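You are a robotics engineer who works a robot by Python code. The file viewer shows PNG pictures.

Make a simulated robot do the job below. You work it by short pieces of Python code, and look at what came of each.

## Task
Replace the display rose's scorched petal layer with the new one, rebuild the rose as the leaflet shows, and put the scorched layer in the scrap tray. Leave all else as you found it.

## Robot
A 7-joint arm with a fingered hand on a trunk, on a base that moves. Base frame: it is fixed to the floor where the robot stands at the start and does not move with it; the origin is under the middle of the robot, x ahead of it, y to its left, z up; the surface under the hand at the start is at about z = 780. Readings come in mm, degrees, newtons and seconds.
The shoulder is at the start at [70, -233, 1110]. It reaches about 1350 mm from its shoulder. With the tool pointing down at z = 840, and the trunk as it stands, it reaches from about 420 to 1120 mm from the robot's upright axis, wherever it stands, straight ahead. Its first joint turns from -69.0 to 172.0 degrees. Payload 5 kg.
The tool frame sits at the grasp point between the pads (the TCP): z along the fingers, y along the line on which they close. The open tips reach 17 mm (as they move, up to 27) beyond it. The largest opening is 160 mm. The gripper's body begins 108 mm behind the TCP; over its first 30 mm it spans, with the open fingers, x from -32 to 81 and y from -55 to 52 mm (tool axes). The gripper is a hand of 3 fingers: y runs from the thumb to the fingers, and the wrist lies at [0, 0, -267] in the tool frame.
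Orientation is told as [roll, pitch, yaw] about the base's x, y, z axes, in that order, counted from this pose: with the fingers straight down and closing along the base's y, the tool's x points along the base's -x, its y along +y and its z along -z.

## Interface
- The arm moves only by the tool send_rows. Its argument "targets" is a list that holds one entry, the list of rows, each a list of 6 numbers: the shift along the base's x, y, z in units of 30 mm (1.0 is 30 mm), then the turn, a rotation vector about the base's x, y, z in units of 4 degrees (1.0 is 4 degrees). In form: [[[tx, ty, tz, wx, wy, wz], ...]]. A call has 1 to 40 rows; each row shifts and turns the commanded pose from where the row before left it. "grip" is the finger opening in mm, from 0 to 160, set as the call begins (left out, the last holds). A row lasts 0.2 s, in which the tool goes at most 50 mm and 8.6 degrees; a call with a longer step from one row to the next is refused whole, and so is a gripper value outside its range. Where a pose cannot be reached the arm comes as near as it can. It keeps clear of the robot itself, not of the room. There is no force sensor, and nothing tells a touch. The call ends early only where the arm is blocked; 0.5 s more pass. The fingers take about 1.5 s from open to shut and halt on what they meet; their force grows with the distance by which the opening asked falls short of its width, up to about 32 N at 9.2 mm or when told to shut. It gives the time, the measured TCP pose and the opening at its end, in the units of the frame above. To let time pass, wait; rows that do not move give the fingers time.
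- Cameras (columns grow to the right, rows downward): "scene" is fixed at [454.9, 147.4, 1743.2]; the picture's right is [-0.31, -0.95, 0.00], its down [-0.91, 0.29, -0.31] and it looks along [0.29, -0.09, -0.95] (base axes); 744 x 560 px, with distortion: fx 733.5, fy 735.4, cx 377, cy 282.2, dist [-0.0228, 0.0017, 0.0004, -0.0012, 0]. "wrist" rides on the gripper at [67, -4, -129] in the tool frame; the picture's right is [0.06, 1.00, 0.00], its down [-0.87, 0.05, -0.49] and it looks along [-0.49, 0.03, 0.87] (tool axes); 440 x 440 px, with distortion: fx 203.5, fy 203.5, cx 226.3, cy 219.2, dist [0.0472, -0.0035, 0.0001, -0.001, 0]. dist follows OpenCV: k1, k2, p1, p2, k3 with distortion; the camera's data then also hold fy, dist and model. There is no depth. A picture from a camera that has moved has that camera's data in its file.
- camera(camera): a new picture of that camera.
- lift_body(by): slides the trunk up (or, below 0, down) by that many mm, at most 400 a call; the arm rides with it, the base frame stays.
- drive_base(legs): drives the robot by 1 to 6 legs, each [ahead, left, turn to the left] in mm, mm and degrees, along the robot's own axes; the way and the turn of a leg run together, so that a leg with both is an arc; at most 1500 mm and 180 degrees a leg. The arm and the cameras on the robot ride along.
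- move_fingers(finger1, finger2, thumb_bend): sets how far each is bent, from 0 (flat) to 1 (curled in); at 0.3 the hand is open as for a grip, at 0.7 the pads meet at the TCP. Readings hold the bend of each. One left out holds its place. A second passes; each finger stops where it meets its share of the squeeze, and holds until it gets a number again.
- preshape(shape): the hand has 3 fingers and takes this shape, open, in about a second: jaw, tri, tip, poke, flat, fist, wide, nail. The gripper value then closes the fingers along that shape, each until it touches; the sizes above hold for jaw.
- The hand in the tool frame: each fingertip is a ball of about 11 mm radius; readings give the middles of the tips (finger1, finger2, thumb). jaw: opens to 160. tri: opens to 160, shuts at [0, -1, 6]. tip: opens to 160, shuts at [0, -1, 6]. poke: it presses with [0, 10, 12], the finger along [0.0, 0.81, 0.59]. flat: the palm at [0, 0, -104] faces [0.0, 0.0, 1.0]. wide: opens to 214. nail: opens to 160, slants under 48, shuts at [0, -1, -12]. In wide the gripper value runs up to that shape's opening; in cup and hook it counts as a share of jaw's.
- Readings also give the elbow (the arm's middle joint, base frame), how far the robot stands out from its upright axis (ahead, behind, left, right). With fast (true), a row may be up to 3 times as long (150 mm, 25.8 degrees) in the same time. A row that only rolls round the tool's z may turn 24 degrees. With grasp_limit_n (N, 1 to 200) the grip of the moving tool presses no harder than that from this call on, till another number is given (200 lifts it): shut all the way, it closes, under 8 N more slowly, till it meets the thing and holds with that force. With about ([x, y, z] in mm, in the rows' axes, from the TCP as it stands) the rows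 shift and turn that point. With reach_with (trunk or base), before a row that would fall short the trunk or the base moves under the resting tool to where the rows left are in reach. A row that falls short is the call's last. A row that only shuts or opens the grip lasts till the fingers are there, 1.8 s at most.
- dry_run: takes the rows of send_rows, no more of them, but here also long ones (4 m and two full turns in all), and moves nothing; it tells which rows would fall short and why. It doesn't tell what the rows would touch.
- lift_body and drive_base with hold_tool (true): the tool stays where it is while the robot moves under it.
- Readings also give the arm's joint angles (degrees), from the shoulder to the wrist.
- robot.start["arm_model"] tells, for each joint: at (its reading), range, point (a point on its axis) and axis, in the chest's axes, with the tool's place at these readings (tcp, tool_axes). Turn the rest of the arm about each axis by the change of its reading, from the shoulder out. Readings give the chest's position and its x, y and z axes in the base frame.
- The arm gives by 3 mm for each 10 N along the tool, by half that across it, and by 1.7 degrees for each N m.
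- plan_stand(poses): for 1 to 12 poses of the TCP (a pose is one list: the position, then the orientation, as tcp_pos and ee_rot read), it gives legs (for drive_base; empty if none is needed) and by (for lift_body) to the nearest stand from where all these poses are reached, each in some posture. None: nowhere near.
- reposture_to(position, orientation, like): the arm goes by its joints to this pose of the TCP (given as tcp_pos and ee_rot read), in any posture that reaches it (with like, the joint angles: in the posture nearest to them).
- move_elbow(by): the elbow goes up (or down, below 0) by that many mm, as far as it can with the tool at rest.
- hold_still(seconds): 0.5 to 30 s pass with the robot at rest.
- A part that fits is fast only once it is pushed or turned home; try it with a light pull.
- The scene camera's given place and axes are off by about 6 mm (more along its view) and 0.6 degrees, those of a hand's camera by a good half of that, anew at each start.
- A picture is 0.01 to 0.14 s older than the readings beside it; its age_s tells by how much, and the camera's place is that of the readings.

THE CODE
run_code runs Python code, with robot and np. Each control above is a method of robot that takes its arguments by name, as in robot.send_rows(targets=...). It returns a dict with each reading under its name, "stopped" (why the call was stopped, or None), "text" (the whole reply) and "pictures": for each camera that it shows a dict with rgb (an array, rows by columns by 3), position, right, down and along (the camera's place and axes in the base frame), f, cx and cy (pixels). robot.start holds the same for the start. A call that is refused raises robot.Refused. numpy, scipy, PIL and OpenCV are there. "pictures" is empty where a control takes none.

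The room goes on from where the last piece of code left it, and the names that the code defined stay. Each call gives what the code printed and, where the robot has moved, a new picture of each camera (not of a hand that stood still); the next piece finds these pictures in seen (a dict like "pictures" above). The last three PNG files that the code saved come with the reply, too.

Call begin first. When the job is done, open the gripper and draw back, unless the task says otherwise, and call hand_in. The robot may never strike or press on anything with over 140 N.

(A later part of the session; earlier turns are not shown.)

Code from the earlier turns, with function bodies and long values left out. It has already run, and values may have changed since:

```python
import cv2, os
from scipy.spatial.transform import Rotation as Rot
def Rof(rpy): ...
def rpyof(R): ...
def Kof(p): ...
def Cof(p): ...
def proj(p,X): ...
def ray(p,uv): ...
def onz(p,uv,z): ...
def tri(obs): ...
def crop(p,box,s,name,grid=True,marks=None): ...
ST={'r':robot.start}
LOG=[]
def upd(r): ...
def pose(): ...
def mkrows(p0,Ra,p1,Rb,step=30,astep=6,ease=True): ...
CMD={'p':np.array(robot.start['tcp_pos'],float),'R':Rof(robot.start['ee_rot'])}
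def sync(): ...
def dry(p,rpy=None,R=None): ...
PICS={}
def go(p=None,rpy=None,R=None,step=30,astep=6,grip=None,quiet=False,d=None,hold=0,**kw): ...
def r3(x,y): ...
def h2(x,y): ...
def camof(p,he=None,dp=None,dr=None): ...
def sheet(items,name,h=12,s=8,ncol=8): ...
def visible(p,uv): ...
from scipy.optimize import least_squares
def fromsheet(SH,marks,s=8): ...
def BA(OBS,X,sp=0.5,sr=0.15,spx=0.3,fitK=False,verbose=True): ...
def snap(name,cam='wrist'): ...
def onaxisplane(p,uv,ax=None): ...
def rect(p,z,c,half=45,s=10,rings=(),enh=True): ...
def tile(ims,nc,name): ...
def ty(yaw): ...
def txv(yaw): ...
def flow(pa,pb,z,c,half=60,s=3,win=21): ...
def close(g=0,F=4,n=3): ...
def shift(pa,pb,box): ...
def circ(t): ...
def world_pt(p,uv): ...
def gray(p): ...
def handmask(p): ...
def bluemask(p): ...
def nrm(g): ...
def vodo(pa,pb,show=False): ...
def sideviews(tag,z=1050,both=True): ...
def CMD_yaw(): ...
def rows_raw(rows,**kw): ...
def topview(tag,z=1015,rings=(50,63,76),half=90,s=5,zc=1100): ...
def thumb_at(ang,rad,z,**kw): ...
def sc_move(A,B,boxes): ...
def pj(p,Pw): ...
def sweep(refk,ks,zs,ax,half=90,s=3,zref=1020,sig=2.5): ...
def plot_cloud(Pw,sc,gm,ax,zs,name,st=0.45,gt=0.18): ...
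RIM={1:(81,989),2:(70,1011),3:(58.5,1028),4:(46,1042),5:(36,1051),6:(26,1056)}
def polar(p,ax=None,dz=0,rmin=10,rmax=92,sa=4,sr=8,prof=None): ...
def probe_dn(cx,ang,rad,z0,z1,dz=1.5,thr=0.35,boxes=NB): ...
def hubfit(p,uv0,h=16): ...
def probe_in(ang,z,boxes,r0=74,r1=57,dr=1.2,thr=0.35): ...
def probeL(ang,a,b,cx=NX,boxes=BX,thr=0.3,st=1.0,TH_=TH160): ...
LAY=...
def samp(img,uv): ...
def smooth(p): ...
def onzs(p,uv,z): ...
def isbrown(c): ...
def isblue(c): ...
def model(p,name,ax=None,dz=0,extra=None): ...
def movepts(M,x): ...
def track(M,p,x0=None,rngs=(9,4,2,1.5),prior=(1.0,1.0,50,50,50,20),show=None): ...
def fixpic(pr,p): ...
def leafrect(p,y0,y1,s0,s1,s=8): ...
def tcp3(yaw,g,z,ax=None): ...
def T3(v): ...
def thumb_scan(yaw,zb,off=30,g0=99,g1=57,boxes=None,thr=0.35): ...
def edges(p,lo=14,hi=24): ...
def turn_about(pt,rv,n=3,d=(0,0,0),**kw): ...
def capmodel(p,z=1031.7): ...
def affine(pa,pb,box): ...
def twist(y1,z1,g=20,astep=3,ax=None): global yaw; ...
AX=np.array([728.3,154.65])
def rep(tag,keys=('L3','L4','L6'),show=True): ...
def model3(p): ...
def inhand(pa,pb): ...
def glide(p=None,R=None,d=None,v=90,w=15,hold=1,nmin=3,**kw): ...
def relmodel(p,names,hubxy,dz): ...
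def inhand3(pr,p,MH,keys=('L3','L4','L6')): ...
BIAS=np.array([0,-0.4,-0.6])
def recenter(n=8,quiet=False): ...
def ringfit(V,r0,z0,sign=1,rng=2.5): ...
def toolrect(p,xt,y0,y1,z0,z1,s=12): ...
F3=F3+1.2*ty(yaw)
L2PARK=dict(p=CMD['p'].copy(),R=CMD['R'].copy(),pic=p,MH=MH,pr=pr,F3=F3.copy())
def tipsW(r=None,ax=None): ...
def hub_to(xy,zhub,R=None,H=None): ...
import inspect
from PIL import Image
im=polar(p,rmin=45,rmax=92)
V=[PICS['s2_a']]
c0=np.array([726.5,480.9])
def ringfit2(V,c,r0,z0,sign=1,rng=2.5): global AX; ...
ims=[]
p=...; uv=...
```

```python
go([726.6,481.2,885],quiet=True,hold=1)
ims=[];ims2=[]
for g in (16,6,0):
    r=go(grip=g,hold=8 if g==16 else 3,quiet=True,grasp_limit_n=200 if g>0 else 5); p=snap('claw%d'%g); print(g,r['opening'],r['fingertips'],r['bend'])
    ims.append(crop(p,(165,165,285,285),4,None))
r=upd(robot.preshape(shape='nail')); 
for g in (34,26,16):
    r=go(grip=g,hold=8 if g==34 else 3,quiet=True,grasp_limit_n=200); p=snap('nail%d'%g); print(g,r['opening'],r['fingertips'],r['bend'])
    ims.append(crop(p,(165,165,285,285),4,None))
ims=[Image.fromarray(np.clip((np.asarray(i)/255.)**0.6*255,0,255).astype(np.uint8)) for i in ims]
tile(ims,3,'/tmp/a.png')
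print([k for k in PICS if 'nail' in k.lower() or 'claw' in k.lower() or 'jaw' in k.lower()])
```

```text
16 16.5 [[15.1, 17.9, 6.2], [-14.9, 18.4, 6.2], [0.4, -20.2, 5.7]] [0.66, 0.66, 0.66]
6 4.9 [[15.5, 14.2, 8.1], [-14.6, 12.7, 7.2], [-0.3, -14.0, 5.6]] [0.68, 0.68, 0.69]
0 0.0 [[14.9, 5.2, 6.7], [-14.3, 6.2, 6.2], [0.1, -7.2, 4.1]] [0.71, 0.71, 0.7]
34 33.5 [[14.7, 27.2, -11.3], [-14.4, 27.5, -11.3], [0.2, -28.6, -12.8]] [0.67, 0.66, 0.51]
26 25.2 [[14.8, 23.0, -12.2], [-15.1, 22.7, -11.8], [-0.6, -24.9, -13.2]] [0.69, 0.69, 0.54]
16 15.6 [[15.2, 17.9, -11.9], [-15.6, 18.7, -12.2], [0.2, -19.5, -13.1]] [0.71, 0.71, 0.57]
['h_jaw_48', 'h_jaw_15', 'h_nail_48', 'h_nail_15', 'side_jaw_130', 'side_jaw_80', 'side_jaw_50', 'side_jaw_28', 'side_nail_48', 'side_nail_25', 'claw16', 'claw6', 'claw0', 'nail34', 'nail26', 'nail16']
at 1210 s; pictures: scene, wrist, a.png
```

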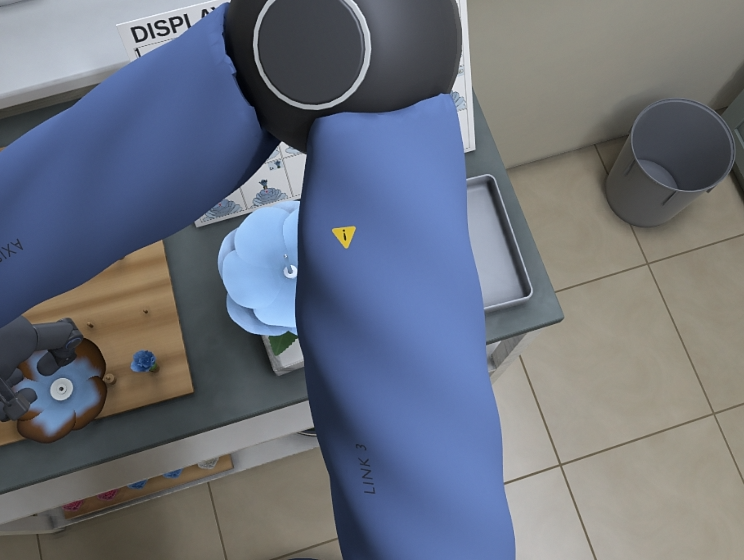

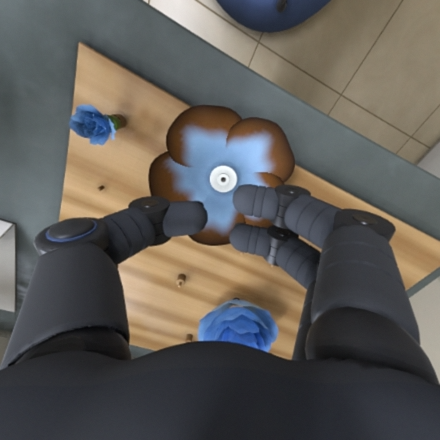

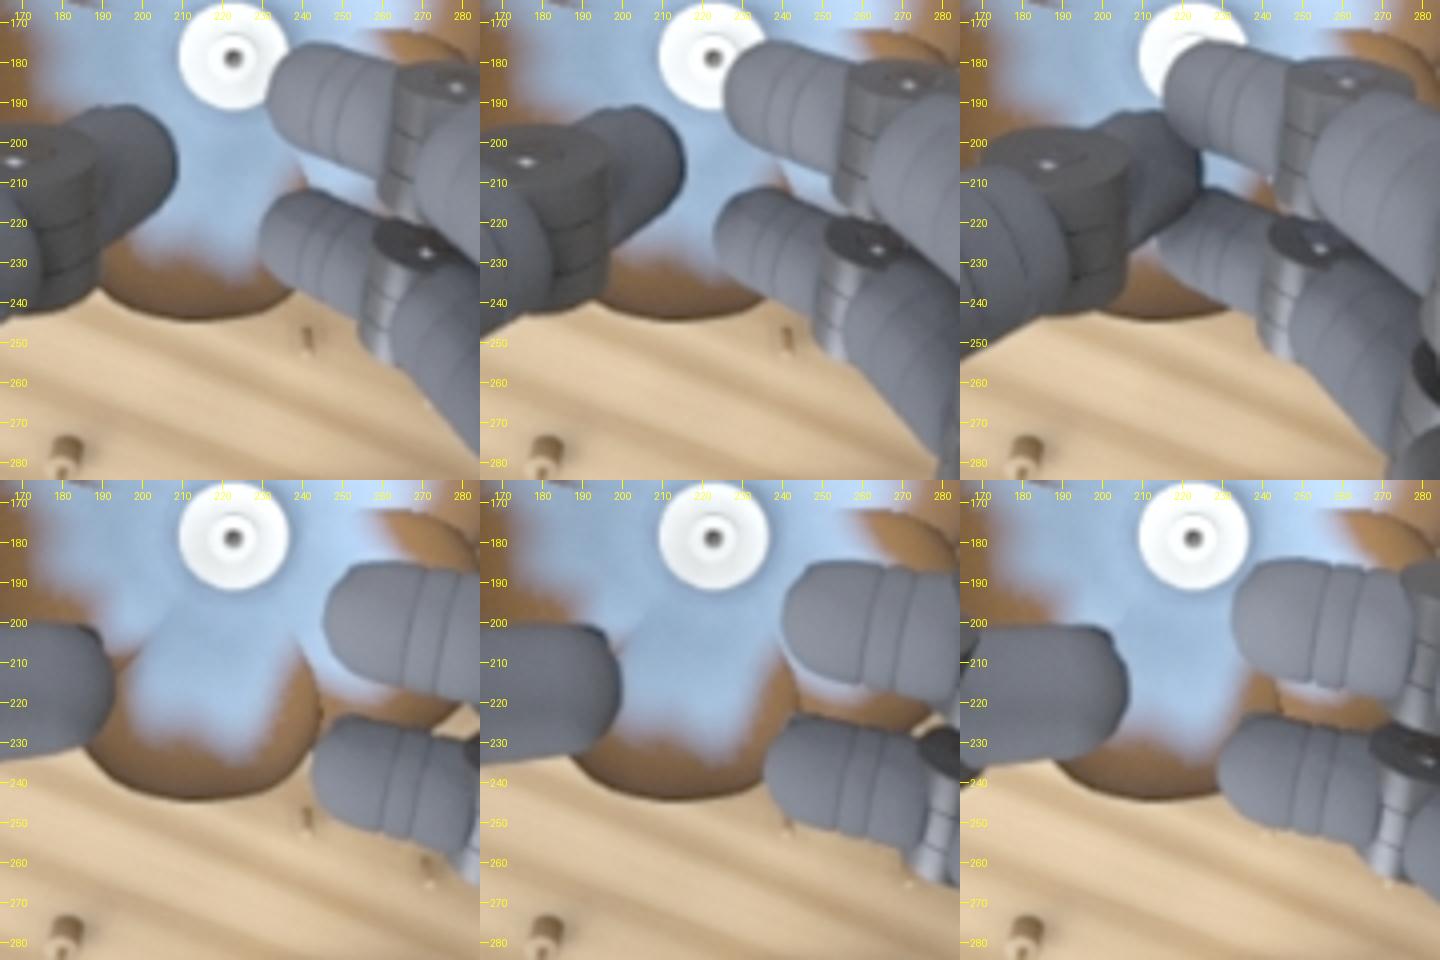

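```python
ims=[]
for k in ('side_jaw_28','side_nail_25'):
    p=PICS[k]; print(k,p['cam'],p['cp'],p['rot'],p['tips'])
    for xt in (0,15):
        try: ims.append(toolrect(p,xt,-50,50,-35,30,s=8))
        except Exception as e: print(e)
tile(ims,2,'/tmp/a.png')
print(type(LAY), LAY.keys() if hasattr(LAY,'keys') else '')
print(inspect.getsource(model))
```

```text
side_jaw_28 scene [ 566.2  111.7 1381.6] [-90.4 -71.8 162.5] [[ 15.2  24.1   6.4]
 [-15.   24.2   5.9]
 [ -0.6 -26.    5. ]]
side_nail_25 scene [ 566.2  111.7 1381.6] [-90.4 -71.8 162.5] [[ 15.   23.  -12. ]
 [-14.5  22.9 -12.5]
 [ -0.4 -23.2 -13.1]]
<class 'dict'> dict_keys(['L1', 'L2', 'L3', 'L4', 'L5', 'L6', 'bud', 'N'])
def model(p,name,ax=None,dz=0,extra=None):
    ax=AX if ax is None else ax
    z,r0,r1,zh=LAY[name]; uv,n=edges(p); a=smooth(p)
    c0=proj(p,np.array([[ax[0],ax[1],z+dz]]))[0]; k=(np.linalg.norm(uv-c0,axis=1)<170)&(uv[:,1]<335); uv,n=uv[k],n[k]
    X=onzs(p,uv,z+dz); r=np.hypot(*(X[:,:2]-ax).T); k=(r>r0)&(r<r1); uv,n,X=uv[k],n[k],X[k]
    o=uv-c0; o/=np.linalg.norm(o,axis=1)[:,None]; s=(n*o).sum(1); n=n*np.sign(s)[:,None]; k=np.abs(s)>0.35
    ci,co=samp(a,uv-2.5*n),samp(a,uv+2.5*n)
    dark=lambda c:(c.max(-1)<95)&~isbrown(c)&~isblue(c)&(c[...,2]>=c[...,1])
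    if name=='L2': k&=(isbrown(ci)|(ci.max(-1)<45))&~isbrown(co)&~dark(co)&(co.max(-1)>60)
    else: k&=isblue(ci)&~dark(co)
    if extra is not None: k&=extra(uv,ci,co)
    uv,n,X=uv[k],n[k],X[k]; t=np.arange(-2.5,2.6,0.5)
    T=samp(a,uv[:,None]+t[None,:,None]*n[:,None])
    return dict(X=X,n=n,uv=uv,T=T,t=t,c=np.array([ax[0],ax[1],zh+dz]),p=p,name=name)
at 1210 s; pictures: a.png
```

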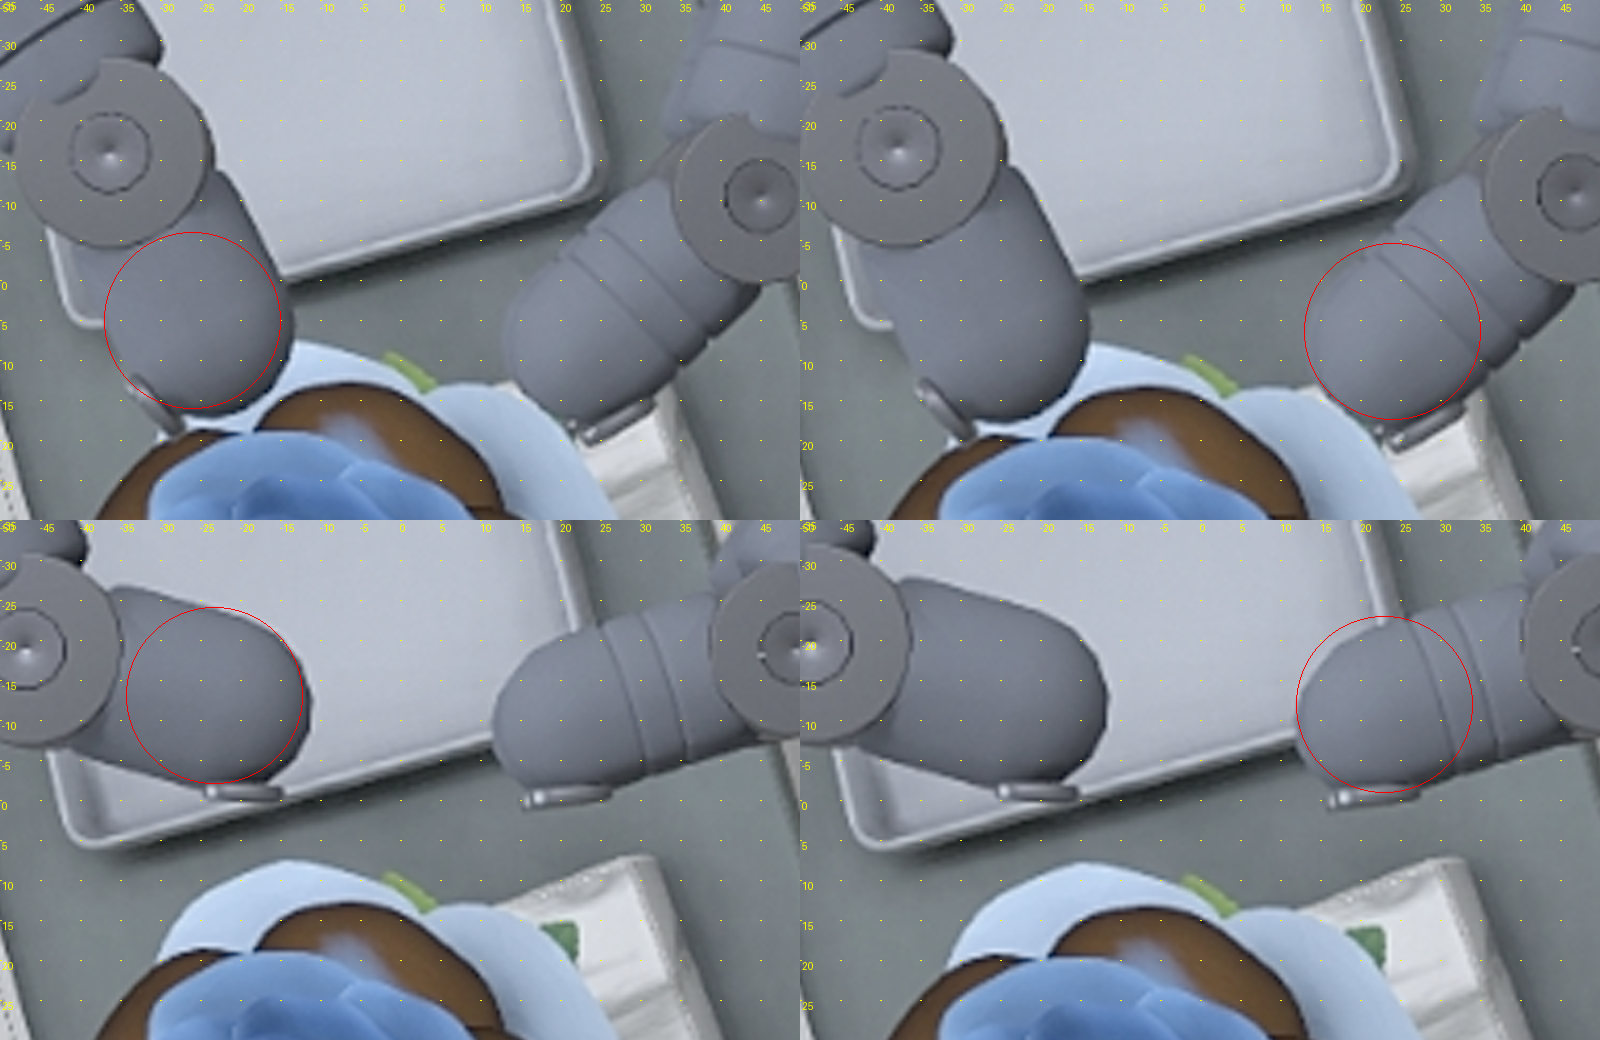

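```python
upd(robot.preshape(shape='jaw'))
go([726.6,481.2,900],grip=100,hold=3,quiet=True,grasp_limit_n=200)
W=[]
for yw in (21,111,201,-69):
    if yw==-69: go([726.6,481.2,930],[0,0,66],astep=8,quiet=True)
    go([726.6,481.2,930],[0,0,yw],astep=8,quiet=True)
    # tilt so that the camera is lower and looks more obliquely
    Rt=Rof([0,0,yw])@Rot.from_rotvec([0,0,0],degrees=True).as_matrix()
    ax_=np.r_[ty(yw)[:2],0]
    for k,(tl,off,z) in enumerate([(0,0,872),(25,25,872)]):
        Rk=Rot.from_rotvec(-ax_*tl,degrees=True).as_matrix()@Rt
        xy=np.array([726.6,481.2])+off*txv(yw)
        go([xy[0],xy[1],z],R=Rk,hold=2,quiet=True); p=snap('s2w_%d_%d'%(yw,k)); W.append(p)
        d=p['position']-np.array([726.6,481.2,808]); print(yw,tl,'view elev',np.degrees(np.arctan2(d[2],np.hypot(*d[:2]))).round(1),np.linalg.norm(d).round(),LOG[-1][2],LOG[-1][3])
    go([726.6,481.2,930],[0,0,yw],quiet=True)
go([726.6,481.2,930],[0,0,21],astep=8,quiet=True); yaw=21
ims=[]
for p in W:
    uv=pj(p,np.array([726.6,481.2,808.])); ims.append(crop(p,(int(uv[0])-40,int(uv[1])-40,int(uv[0])+40,int(uv[1])+40),5,None,marks=[uv]))
tile(ims,4,'/tmp/a.png')
```

```text
21 0 view elev 70.8 211.0 [-1.7 -0.9  0.5] [-0.3 -0.1  0.2]
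21 25 view elev 47.3 214.0 [ 0.3 -1.3 -0.6] [-0.1  0.1 -0.2]
111 0 view elev 70.8 211.0 [-0.4 -0.6  0.6] [ 0.1 -0.3  0.2]
111 25 view elev 47.3 214.0 [-0.3 -2.9  0.1] [ 0.2 -0.2  0.1]
201 0 view elev 70.8 211.0 [ 0.8 -1.2 -1.7] [ 0.4  0.5 -0. ]
201 25 view elev 47.3 214.0 [ 1.5 -0.7 -0.3] [0.6 0.  0.1]
-69 0 view elev 70.8 211.0 [-0.5 -0.9 -0.4] [-0.2  0.2  0.1]
STOPPED None time_s: 1242.9
tcp_pos: [726.3, 484.0, 872.1]
ee_rot: [-0.7, -4.8, -68.4]
opening: 99.9
shape: jaw
bend: [0.45, 0.45, 0.46]
fingertips: [[14.6, 60.6, 7.9], [-13.4, 60.4, 7.6], [0.5, -62.0, 4.6]]
joint angles: [110.4, 10.5, -96.5, 116.3, -83.8, 16.6, 172.9]
elbow: [746.0, 94.0, 1298.8]
out of reach, approached as far as the arm can: row 2 (row 2: joint 5, 7 at its end (1 is at the shoulder); short by 6.0 mm and 5.0 degrees)
joints allow a turn about the tool's z of: [0.0, -350.0]
trunk travel left (down, up): [-500.0, 440.0]
robot x, y, heading: [152.5, 395.5, -0.1]
stands out: [689.0, 280.0, 280.0, 381.0]
chest position: [156.0, 393.1, 1108.1]
chest axes: [[1.0, -0.007, -0.0046], [0.007, 1.0, 0.0018], [0.0046, -0.0018, 1.0]]
Traceback (most recent call last):
  File "code150", line 13, in <module>
    go([xy[0],xy[1],z],R=Rk,hold=2,quiet=True); p=snap('s2w_%d_%d'%(yw,k)); W.append(p)
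    ~~^^^^^^^^^^^^^^^^^^^^^^^^^^^^^^^^^^^^^^^^
  File "code13", line 18, in go
    sync(); raise RuntimeError('move failed')
            ^^^^^^^^^^^^^^^^^^^^^^^^^^^^^^^^^
RuntimeError: move failed
at 1243 s; pictures: scene, wrist
```

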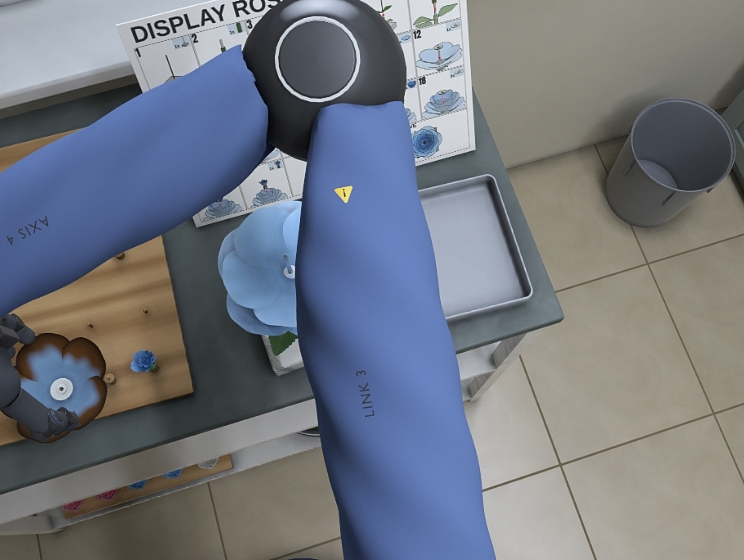

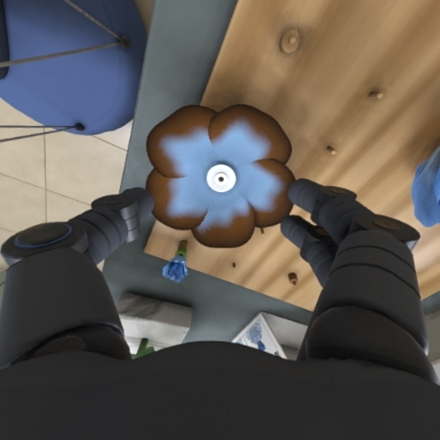

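```python
go([726.6,481.2,930],[0,0,-55],quiet=True)
go([726.6,481.2,930],[0,0,21],astep=8,quiet=True,hold=1); yaw=21
for z in (925,920,915,910): go([726.6,481.2,z],quiet=True,hold=1)
recenter(4); print(LOG[-1][3])
ims=[]
for p in W:
    uv=pj(p,np.array([726.6,481.2,808.])); im=crop(p,(int(uv[0])-35,int(uv[1])-35,int(uv[0])+35,int(uv[1])+35),6,None,grid=False)
    a=np.asarray(im).astype(np.float32); a=np.clip(a+2.0*(a-cv2.GaussianBlur(a,(0,0),15)),0,255).astype(np.uint8); ims.append(Image.fromarray(a))
tile(ims,4,'/tmp/a.png')
```

```text
recentered [ 0.5  1.4 -0.1] rot err [0.5 0.1 0. ]
[0.5 0.1 0. ]
at 1249 s; pictures: scene, wrist, a.png
```

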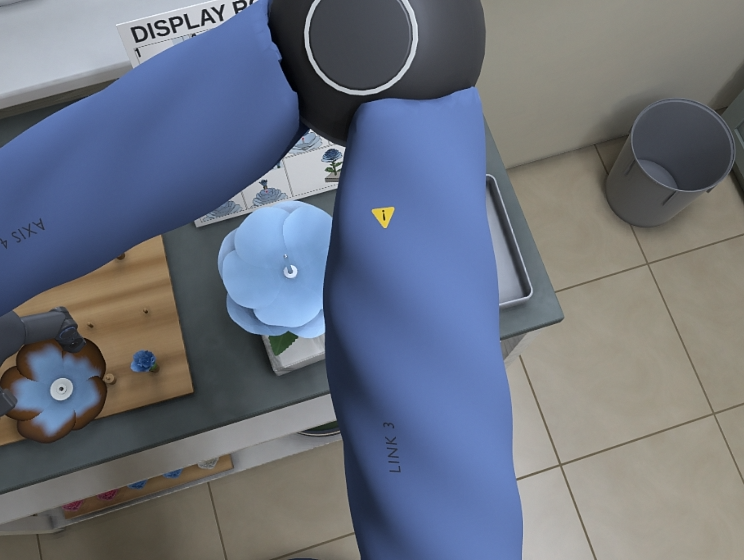

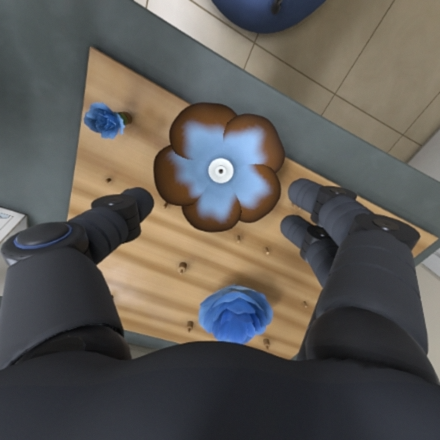

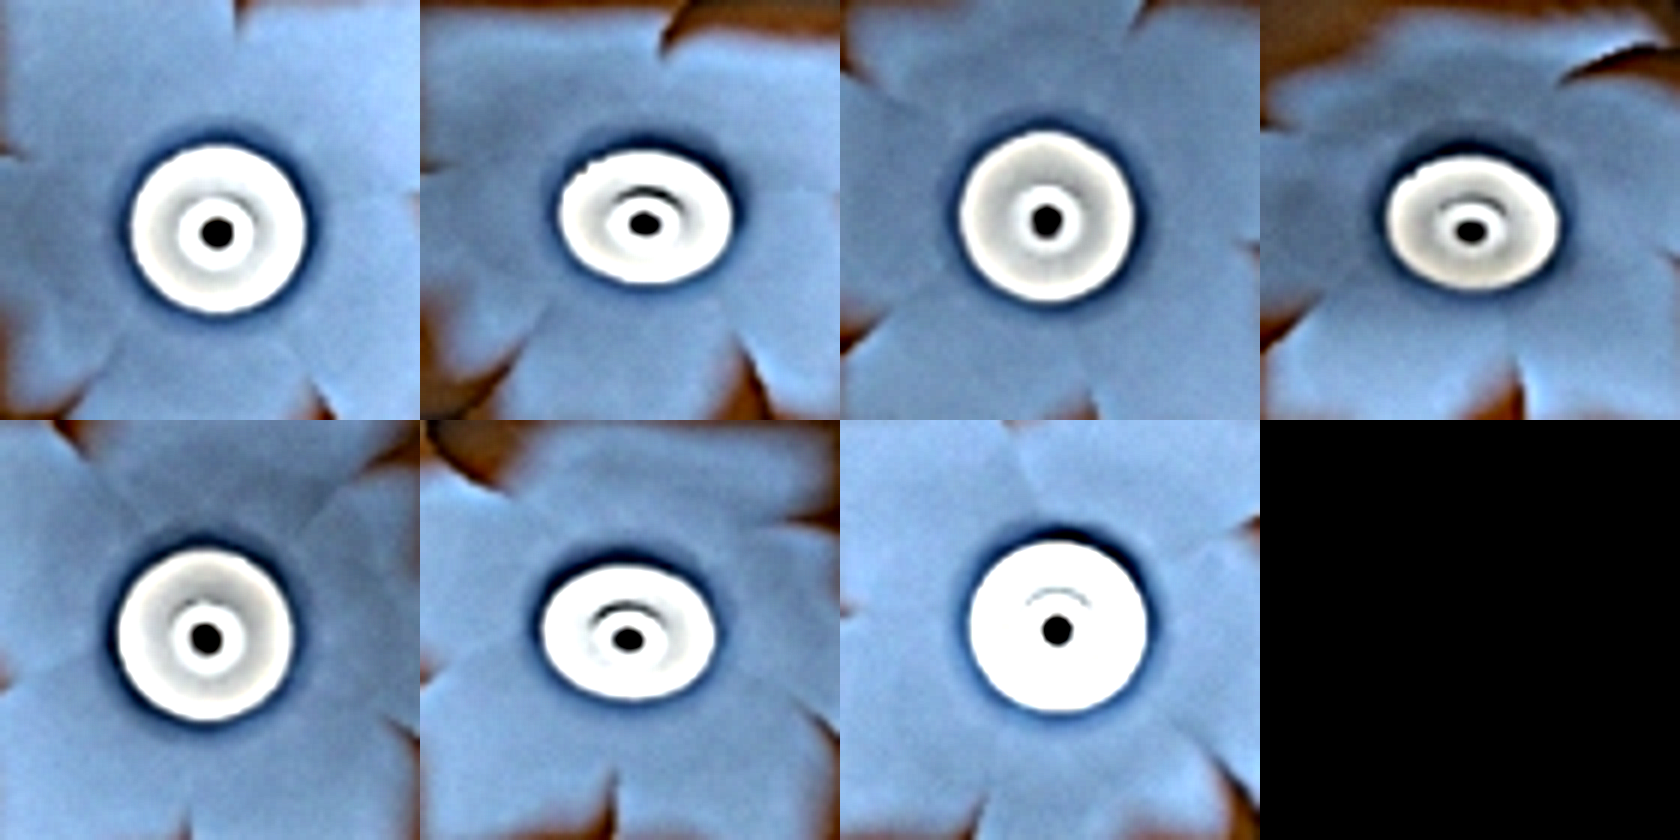

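```python
C0=np.array([726.6,481.2,808.])
def discfix(p,C=C0,r=14.7):
    """shift the camera across its ray so that the disc's outline fits"""
    th=np.radians(np.arange(0,360,5)); q=dict(p)
    for it in range(3):
        P=lambda q,rr: pj(q,np.c_[C[0]+rr*np.cos(th),C[1]+rr*np.sin(th),C[2]+0*th])
        uv=P(q,r); n=P(q,r+1)-uv; tg=np.roll(uv,-1,0)-np.roll(uv,1,0); nn=np.c_[tg[:,1],-tg[:,0]]; nn/=np.linalg.norm(nn,axis=1)[:,None]; nn*=np.sign((nn*n).sum(1))[:,None]
        ss=np.arange(-4,4.01,0.1); a_=samp(p['rgb'].astype(np.float32),uv[:,None]+ss[None,:,None]*nn[:,None])[...,0]
        g=-(a_[:,10:]-a_[:,:-10]); w=np.clip(g-0.6*g.max(1,keepdims=True),0,None); s_=(w*(ss[10:]+ss[:-10])/2).sum(1)/w.sum(1)
        A=np.c_[nn,np.ones(len(nn))]; x=np.linalg.lstsq(A,s_,rcond=None)[0]
        c=pj(q,C); X=onz(q,c+x[:2],C[2]); q['position']=q['position']-(X-C)
    return q,x[2],q['position']-p['position']
W2=[]
for p in W+V:
    q,e,d=discfix(p); W2.append(q); print(round(e,2),d)
from scipy.ndimage import gaussian_filter1d as gf
th=np.radians(np.arange(0,360,0.5)); zs=np.arange(-8,16,0.5); rs=np.arange(19,48,1.0)
S=np.zeros((len(rs),len(zs)))
G=[np.log(q['rgb'].astype(np.float32)[...,1:].mean(-1)+10) for q in W2]
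for i,r in enumerate(rs):
    for j,z in enumerate(zs):
        A=[]
        for q,g in zip(W2,G):
            acc=0
            for dr in (-0.7,0,0.7):
                uv=pj(q,np.c_[C0[0]+(r+dr)*np.cos(th),C0[1]+(r+dr)*np.sin(th),C0[2]+z+0.3*dr+0*th]).astype(np.float32)
                acc=acc+cv2.remap(g,uv[None,:,0],uv[None,:,1],cv2.INTER_LINEAR)[0]
            sg=np.degrees(0.8/r)/0.5; a=gf(acc,sg,order=1,mode='wrap'); a=a-gf(a,sg*5,mode='wrap'); a/=np.linalg.norm(a)+1e-9; A.append(a)
        A=np.array(A); M=A@A.T; S[i,j]=(M.sum()-len(A))/(len(A)**2-len(A))
    print(r,zs[S[i].argmax()],S[i].max().round(2))
```

```text
-0.08 [-2.2 -1.1  0. ]
0.03 [-0.8 -1.6  0. ]
-0.09 [-1.4 -0.9  0. ]
0.14 [ 0.1 -3.   0. ]
0.02 [ 0.7 -1.8  0. ]
0.01 [ 1.  -1.4  0. ]
0.01 [ 0.4 -1.5  0. ]
-0.02 [-0.3 -0.6  0. ]
-0.01 [0.1 0.1 0. ]
-0.1 [-0.5 -0.1  0. ]
-0.14 [0.5 0.6 0. ]
-0.17 [ 0.2 -0.7  0. ]
-0.02 [-0.8 -0.2  0. ]
19.0 -3.0 0.21
20.0 -3.0 0.31
21.0 -3.0 0.39
22.0 -3.5 0.41
23.0 -2.5 0.37
24.0 -2.5 0.34
25.0 -2.0 0.37
26.0 -2.0 0.4
27.0 -1.5 0.43
28.0 -1.0 0.45
29.0 -0.5 0.47
30.0 0.5 0.5
31.0 1.0 0.58
32.0 1.5 0.68
33.0 1.5 0.74
34.0 2.5 0.77
35.0 3.0 0.79
36.0 3.5 0.79
37.0 4.0 0.79
38.0 5.0 0.8
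39.0 5.5 0.79
40.0 6.5 0.78
41.0 7.0 0.78
42.0 8.0 0.78
43.0 8.5 0.78
44.0 9.5 0.8
45.0 10.0 0.82
46.0 10.5 0.81
47.0 11.0 0.77
at 1249 s; pictures: none, as the robot has not moved
```

```python
yaw=21
go([726.6,481.2,880],[-0.5,0,21],grip=60,hold=2,quiet=True)
print(ST['r']['ee_rot'])
P0=C0[:2]+1.2*ty(21)[:2]
Ds=[]
for z in (870,860,852):
    go([P0[0],P0[1],z],hold=2,quiet=True); p=snap('s2d_%d'%z); q,e,d=discfix(p); print(z,'disc says hand is off by',d,e,'reading',LOG[-1][2]-BIAS,LOG[-1][3]); Ds.append(d)
for k,(a,b) in enumerate([(40,0),(-60,0),(0,0)]):
    xy=P0+a*txv(21)
    go([xy[0],xy[1],862],hold=2,quiet=True); p=snap('s2e_%d'%k); q,e,d=discfix(p); print(a,'disc says hand is off by',d,e,'reading',LOG[-1][2]-BIAS)
print(ringfit2([PICS['s2e_%d'%k] for k in range(3)],C0[:2],14.7,808))
```

```text
[-0.2, -0.2, 21.0]
870 disc says hand is off by [-0.5 -0.9  0. ] -0.05558767971671136 reading [-0.6 -0.7  0.4] [ 0.4 -0.1  0. ]
860 disc says hand is off by [ 0.4 -0.4  0. ] 0.026794323963423818 reading [ 0.1  1.  -0.3] [ 0.3 -0.1  0. ]
852 disc says hand is off by [-1.  -0.5  0. ] 0.028122446872997295 reading [-1.  -1.2 -0.3] [0.3 0.  0. ]
40 disc says hand is off by [-0.7 -0.8  0. ] 0.1055921515010619 reading [-0.1  0.  -1.2]
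-60 disc says hand is off by [ 0.1 -0.6  0. ] -0.18706899841466448 reading [0.8 0.1 0.4]
0 disc says hand is off by [-0.8 -0.5  0. ] -0.02846338232120132 reading [-1.3  0.1 -0.7]
(array([726.5, 481.6, 809.8,  14.5]), np.float64(0.20176574299930564))
at 1256 s; pictures: scene, wrist
```

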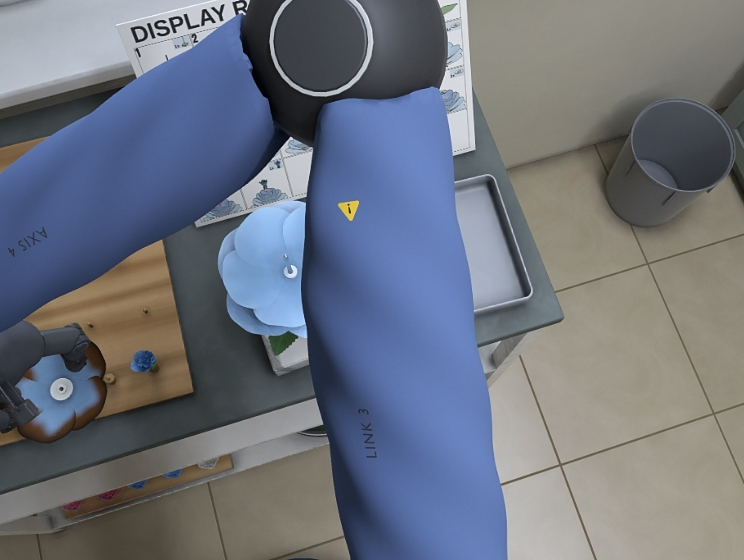

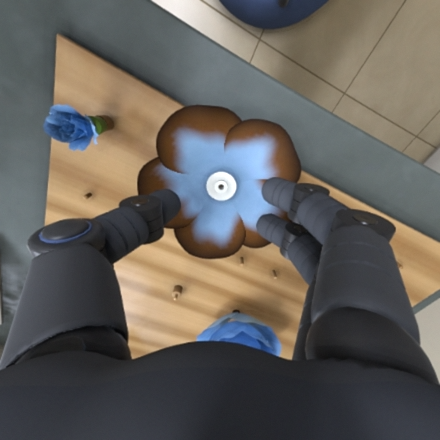

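```python
P0=np.array([726.7,481.7])+1.2*ty(21)[:2]
go([P0[0],P0[1],850],grip=13,hold=5,quiet=True)
go([P0[0],P0[1],836],step=5,hold=2,quiet=True); pr=snap('s2_ref')
PROF=np.array([(0,-3.5),(20,-3.2),(23,-2.6),(26,-1.9),(29,-0.4),(32,1.3),(35,3),(38,4.8),(41,7.1),(44,9.3),(47,11.2),(55,17),(62,22),(70,27)])
def oncup(p,uv,C):
    X=np.array([onz(p,u,C[2]+8) for u in uv])
    for it in range(8):
        z=C[2]+np.interp(np.hypot(*(X[:,:2]-C[:2]).T),PROF[:,0],PROF[:,1]); X=np.array([onz(p,u,zz) for u,zz in zip(uv,z)])
    return X
def cupmodel(p,C,rmin=26,rmax=60):
    yy,xx=np.mgrid[90:280:2,110:330:2]; uv=np.c_[xx.ravel(),yy.ravel()].astype(float)
    a=p['rgb'].astype(np.float32); grey=(a.max(-1)-a.min(-1)<28)&(a[...,2]>=a[...,0])&(a.max(-1)<140)
    grey=cv2.dilate(cv2.morphologyEx(grey.astype(np.uint8),cv2.MORPH_OPEN,np.ones((5,5))),np.ones((13,13)))
    uv=uv[grey[uv[:,1].astype(int),uv[:,0].astype(int)]==0]
    X=oncup(p,uv,C); r=np.hypot(*(X[:,:2]-C[:2]).T); k=(r>rmin)&(r<rmax); return uv[k],X[k]
def chrom(p):
    a=cv2.GaussianBlur(p['rgb'].astype(np.float32),(0,0),0.8); return (a[...,2]-a[...,0])/(a.sum(-1)+30)
def cuptrack(pa,M,pb,C,dof=3):
    uv,X=M; A,B=chrom(pa),chrom(pb)
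    from scipy.ndimage import map_coordinates as mc
    t=mc(A,[uv[:,1],uv[:,0]],order=1)
    def f(x):
        Y=X+x[:3] if dof==3 else C+Rot.from_rotvec(x[3:],degrees=True).apply(X-C)+x[:3]
        u=pj(pb,Y); return mc(B,[u[:,1],u[:,0]],order=1)-t
    s=least_squares(f,np.zeros(dof),loss='cauchy',f_scale=0.01,diff_step=None,x_scale=1.0,jac='3-point'); return s.x
C1=np.array([726.7,481.7,809.]); MC=cupmodel(pr,C1); print(len(MC[0]))
crop(pr,(110,90,330,280),5,'/tmp/b.png',marks=MC[0][::3])
ims=[crop(pr,(182,160,262,240),5,None)]
def s2step(z,tag=None):
    r=go([CMD['p'][0],CMD['p'][1],z],hold=1,quiet=True); p=snap(tag or 's2_%g'%z)
    print(z,'cup',cuptrack(pr,MC,p,C1).round(2).tolist(),'6dof',cuptrack(pr,MC,p,C1,6).round(2).tolist(),'vodo',vodo(pr,p)[0].round(2).tolist(),r['opening'],r['fingertips'])
    ims.append(crop(p,(182,160,262,240),5,None)); return p
for z in (833,831,830,829): s2step(z)
tile(ims,3,'/tmp/a.png')
```

```text
1862
833 cup [0.97, -0.36, -0.64] 6dof [0.96, -0.37, -0.64, -0.04, 0.0, -0.0] vodo [-1.08, 0.62, 0.37, -0.02, -0.08, -0.07] 11.8 [[15.3, 16.9, 7.0], [-14.6, 16.5, 6.0], [0.3, -18.4, 5.7]]
831 cup [0.79, -0.53, -0.61] 6dof [0.79, -0.53, -0.62, -0.03, -0.01, 0.0] vodo [-0.98, 0.84, 0.09, -0.01, -0.13, -0.08] 11.8 [[15.3, 16.9, 7.0], [-14.6, 16.5, 6.0], [0.3, -18.4, 5.7]]
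830 cup [0.87, -0.06, -0.65] 6dof [0.86, -0.07, -0.65, -0.03, 0.0, -0.0] vodo [-1.05, 0.4, 0.61, -0.07, 0.01, -0.06] 11.8 [[15.3, 16.9, 7.0], [-14.6, 16.5, 6.0], [0.3, -18.4, 5.7]]
829 cup [0.72, -0.12, -0.97] 6dof [0.71, -0.13, -0.97, -0.07, 0.01, -0.01] vodo [-0.97, 0.28, 0.69, -0.02, -0.1, -0.03] 11.8 [[15.3, 16.9, 7.0], [-14.6, 16.5, 6.0], [0.3, -18.4, 5.7]]
at 1260 s; pictures: scene, wrist, b.png, a.png
```

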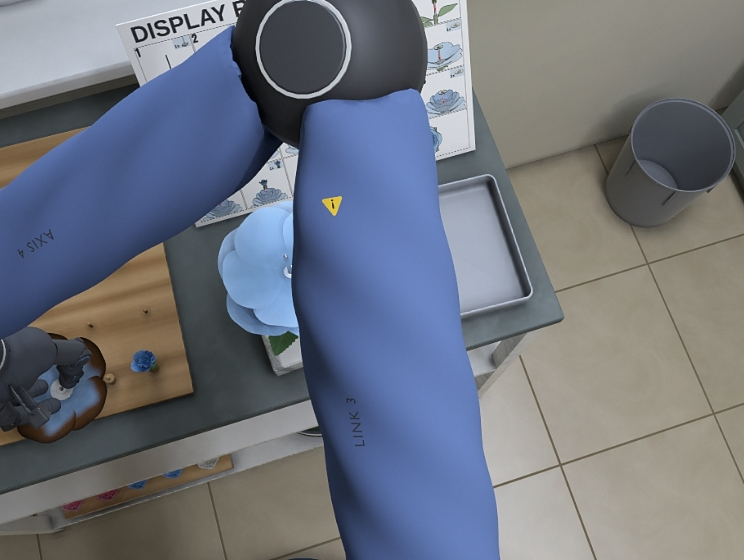

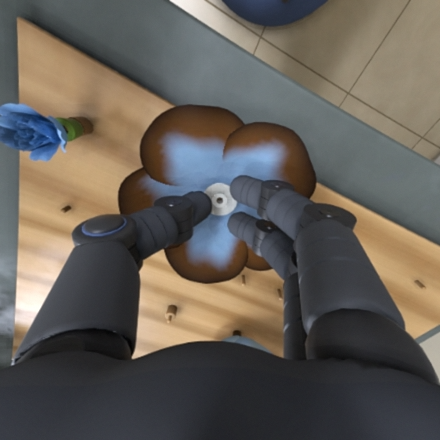

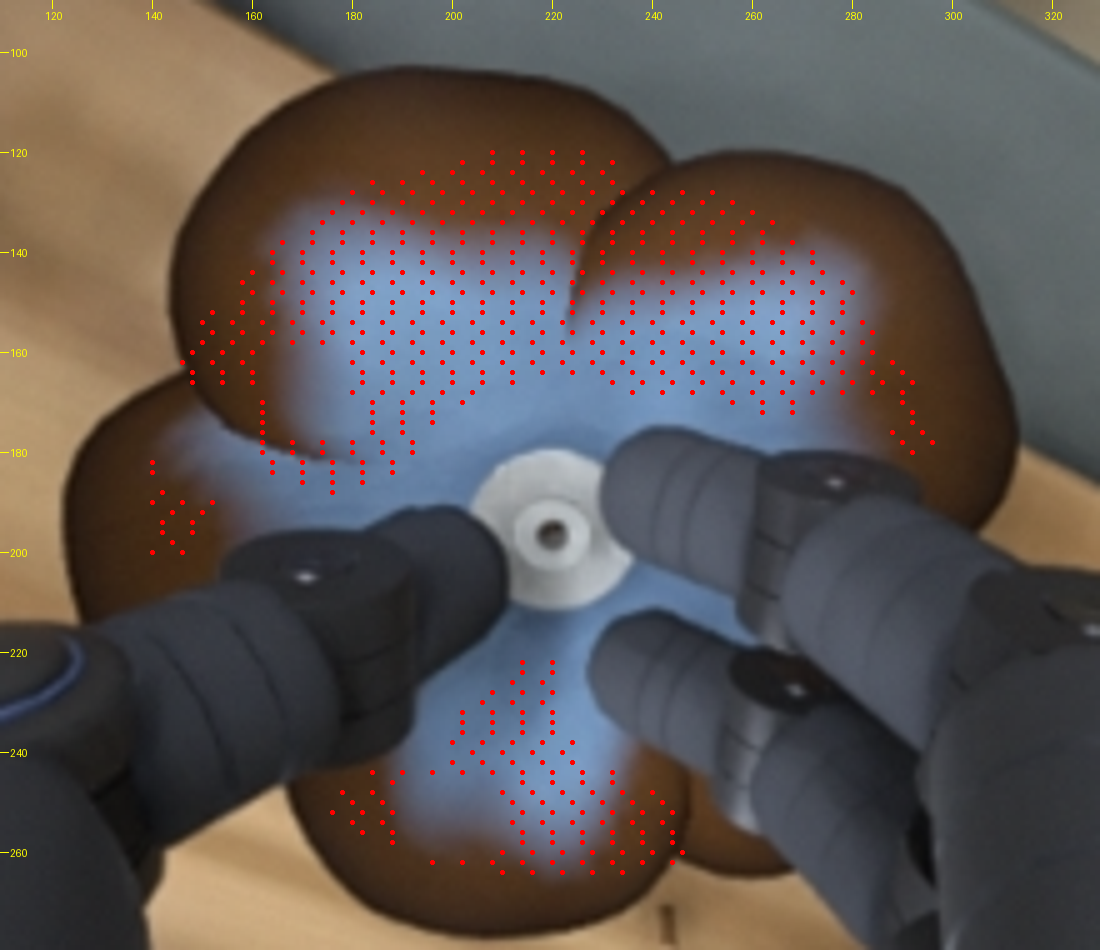

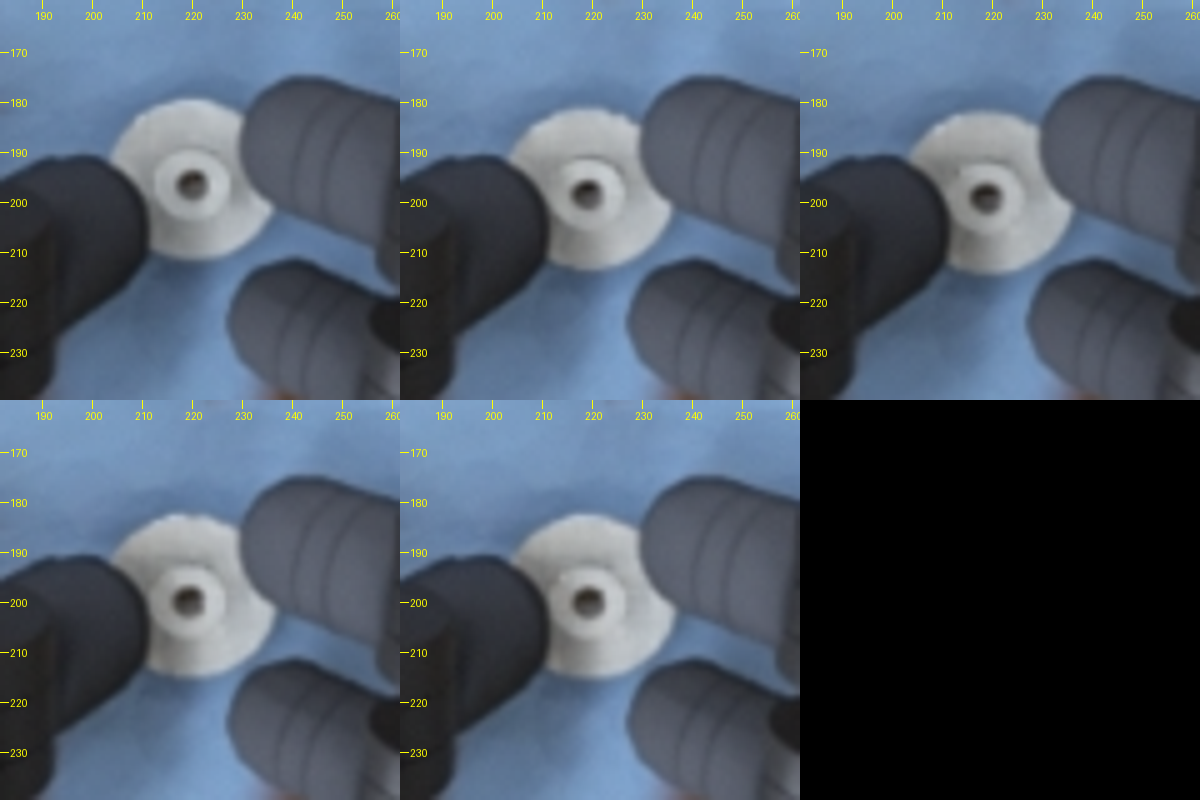

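```python
def holepx(p,uv0=(220,200)):
    x0,y0=int(round(uv0[0]))-6,int(round(uv0[1]))-6; a=p['rgb'][y0:y0+13,x0:x0+13].astype(np.float32).mean(-1)
    yy,xx=np.mgrid[0:13,0:13]; c=np.array([6.,6.])
    for it in range(5):
        m=np.hypot(xx-c[0],yy-c[1])<4.8; w=np.clip(np.percentile(a[m],85)*0.85-a,0,None)*m; c=np.array([(w*xx).sum(),(w*yy).sum()])/w.sum()
    return c+[x0,y0]
def s2step(z,tag=None,**kw):
    r=go([CMD['p'][0],CMD['p'][1],z],hold=kw.pop('hold',1),quiet=True,**kw); p=snap(tag or 's2_%g'%z); x=cuptrack(pr,MC,p,C1,6)
    h=holepx(p); Xh=onz(p,h,811+x[2]); 
    print(z,'cup',x.round(2).tolist(),'hole rel cup',(Xh-x[:3]).round(2).tolist(),'tool',((Xh-p['cp'])@p['cR']).round(1).tolist(),r['opening'],r['fingertips'],r['tcp_pos'])
    ims.append(crop(p,(182,160,262,240),5,None)); return p
for k in ('s2_831','s2_830','s2_829'):
    p=PICS[k]; x=cuptrack(pr,MC,p,C1,6); Xh=onz(p,holepx(p),811+x[2]); print((Xh-x[:3]).round(2).tolist(),((Xh-p['cp'])@p['cR']).round(1).tolist())
ims=[]
for z in (828.2,827.4,826.6): s2step(z)
tile(ims,3,'/tmp/a.png')
```

```text
[726.11, 481.33, 811.0] [0.1, -1.9, 20.6]
[726.03, 481.27, 811.0] [0.0, -1.6, 19.7]
[726.0, 481.33, 811.0] [0.2, -1.5, 19.0]
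828.2 cup [0.58, -0.3, -1.1, -0.07, 0.0, -0.01] hole rel cup [726.12, 481.25, 811.0] tool [0.3, -1.7, 18.3] 11.8 [[15.3, 16.9, 7.0], [-14.6, 16.5, 6.0], [0.3, -18.4, 5.7]] [725.5, 481.8, 828.8]
827.4 cup [0.34, -0.1, -0.63, -0.11, 0.02, -0.01] hole rel cup [726.02, 481.18, 811.0] tool [0.5, -1.5, 17.0] 11.8 [[15.3, 16.9, 7.0], [-14.6, 16.5, 6.0], [0.3, -18.4, 5.7]] [726.6, 482.9, 826.3]
826.6 cup [0.2, 0.05, -0.17, -1.55, -1.03, 0.1] hole rel cup [726.2, 481.0, 811.0] tool [0.5, -1.6, 15.8] 11.8 [[15.3, 16.9, 7.0], [-14.6, 16.5, 6.0], [0.3, -18.4, 5.7]] [726.9, 483.1, 827.3]
at 1262 s; pictures: scene, wrist, a.png
```

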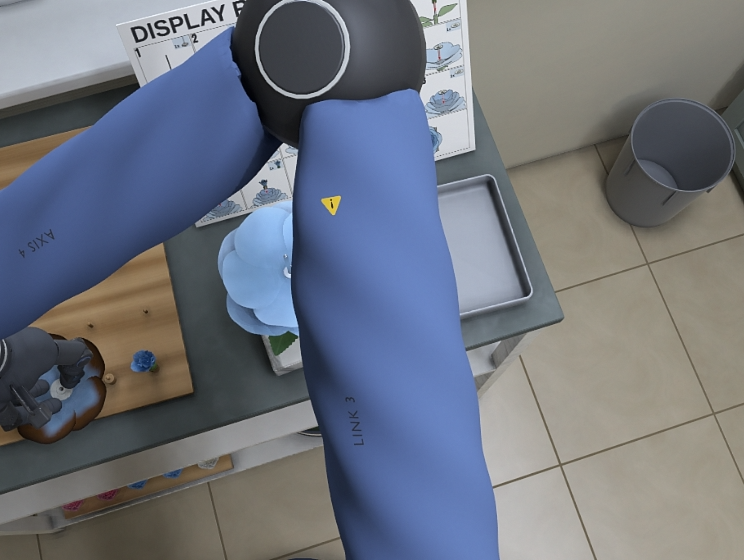

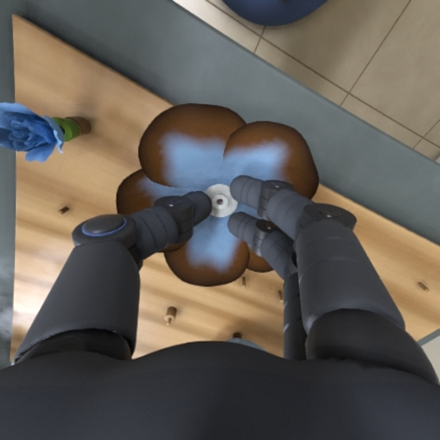

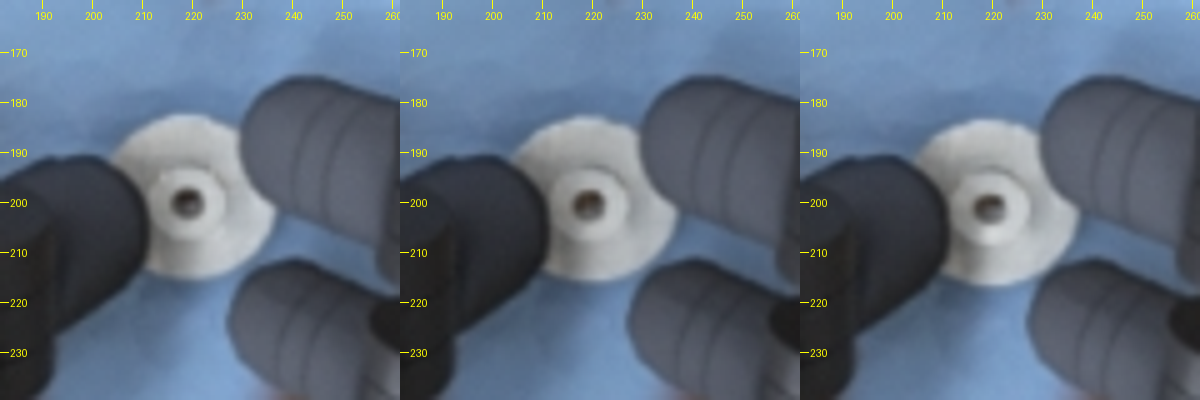

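```python
ims=[]
for g in (8,4,0):
    s2step(CMD['p'][2],tag='s2_g%d'%g,grip=g,hold=4,grasp_limit_n=4)
tile(ims,3,'/tmp/a.png')
```

```text
826.6 cup [0.2, 0.1, -0.08, -1.42, -1.09, 0.03] hole rel cup [727.25, 480.1, 811.0] tool [-0.2, -2.7, 15.7] 6.9 [[14.3, 13.7, 6.4], [-15.5, 14.5, 6.2], [0.4, -16.4, 5.0]] [726.9, 483.1, 827.2]
826.6 cup [0.33, -0.11, -0.21, 0.01, 0.02, 0.24] hole rel cup [726.63, 479.51, 811.0] tool [0.6, -3.3, 15.8] 4.9 [[14.0, 12.4, 6.4], [-15.5, 11.8, 6.9], [0.8, -14.0, 4.2]] [726.9, 483.1, 827.1]
826.6 cup [0.32, -0.11, -0.27, -0.11, -0.02, 0.23] hole rel cup [727.16, 480.7, 811.0] tool [-0.3, -2.4, 15.9] 0.0 [[15.5, 10.2, 5.6], [-14.6, 10.2, 6.4], [0.0, -11.0, 5.1]] [726.9, 483.1, 827.1]
at 1266 s; pictures: scene, wrist, a.png
```

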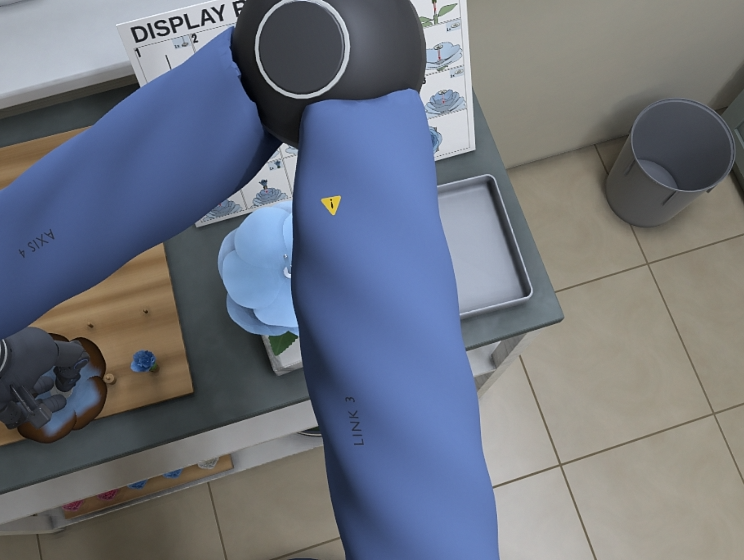

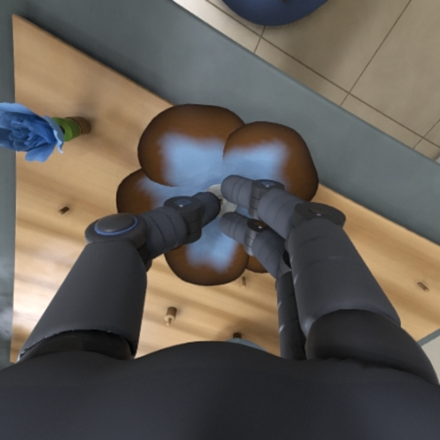

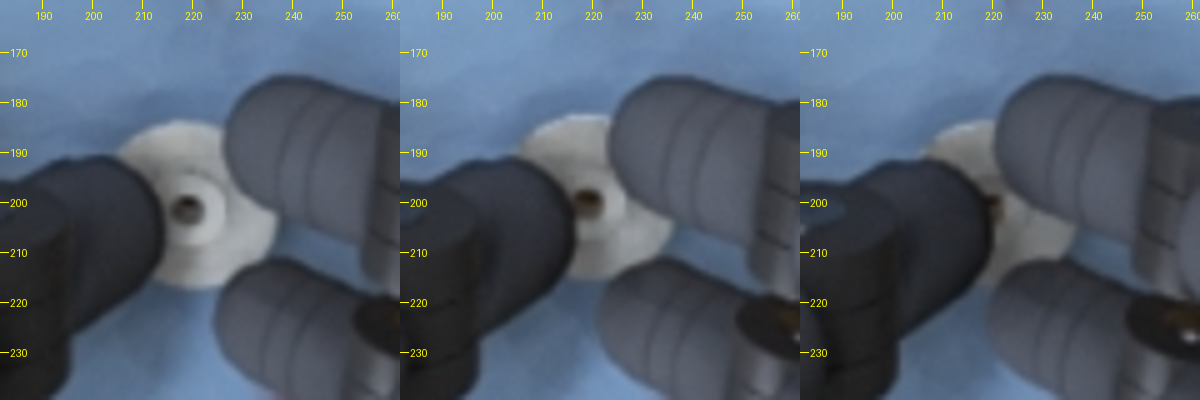

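```python
ims=[crop(PICS['s2_g0'],(182,160,262,240),5,None)]
for z in (828.5,831,835):
    s2step(z,tag='s2_l%g'%z,hold=2)
tile(ims,4,'/tmp/a.png')
```

```text
828.5 cup [0.74, -0.24, -0.93, -0.02, 0.02, 0.22] hole rel cup [728.02, 481.05, 811.0] tool [-1.6, -2.6, 18.5] 0.0 [[15.5, 10.2, 5.6], [-14.6, 10.2, 6.4], [0.0, -11.0, 5.1]] [726.0, 481.7, 829.5]
831 cup [0.19, -0.64, -0.69, 0.02, 0.06, 0.23] hole rel cup [729.9, 481.69, 811.0] tool [-2.9, -2.8, 20.7] 0.0 [[15.5, 10.2, 5.6], [-14.6, 10.2, 6.4], [0.0, -11.0, 5.1]] [727.2, 483.4, 830.2]
835 cup [0.83, -0.75, -0.31, -0.01, 0.06, 0.24] hole rel cup [730.8, 482.0, 811.0] tool [-4.4, -3.2, 24.3] 0.0 [[15.5, 10.2, 5.6], [-14.6, 10.2, 6.4], [0.0, -11.0, 5.1]] [725.6, 482.4, 833.4]
at 1268 s; pictures: scene, wrist, a.png
```

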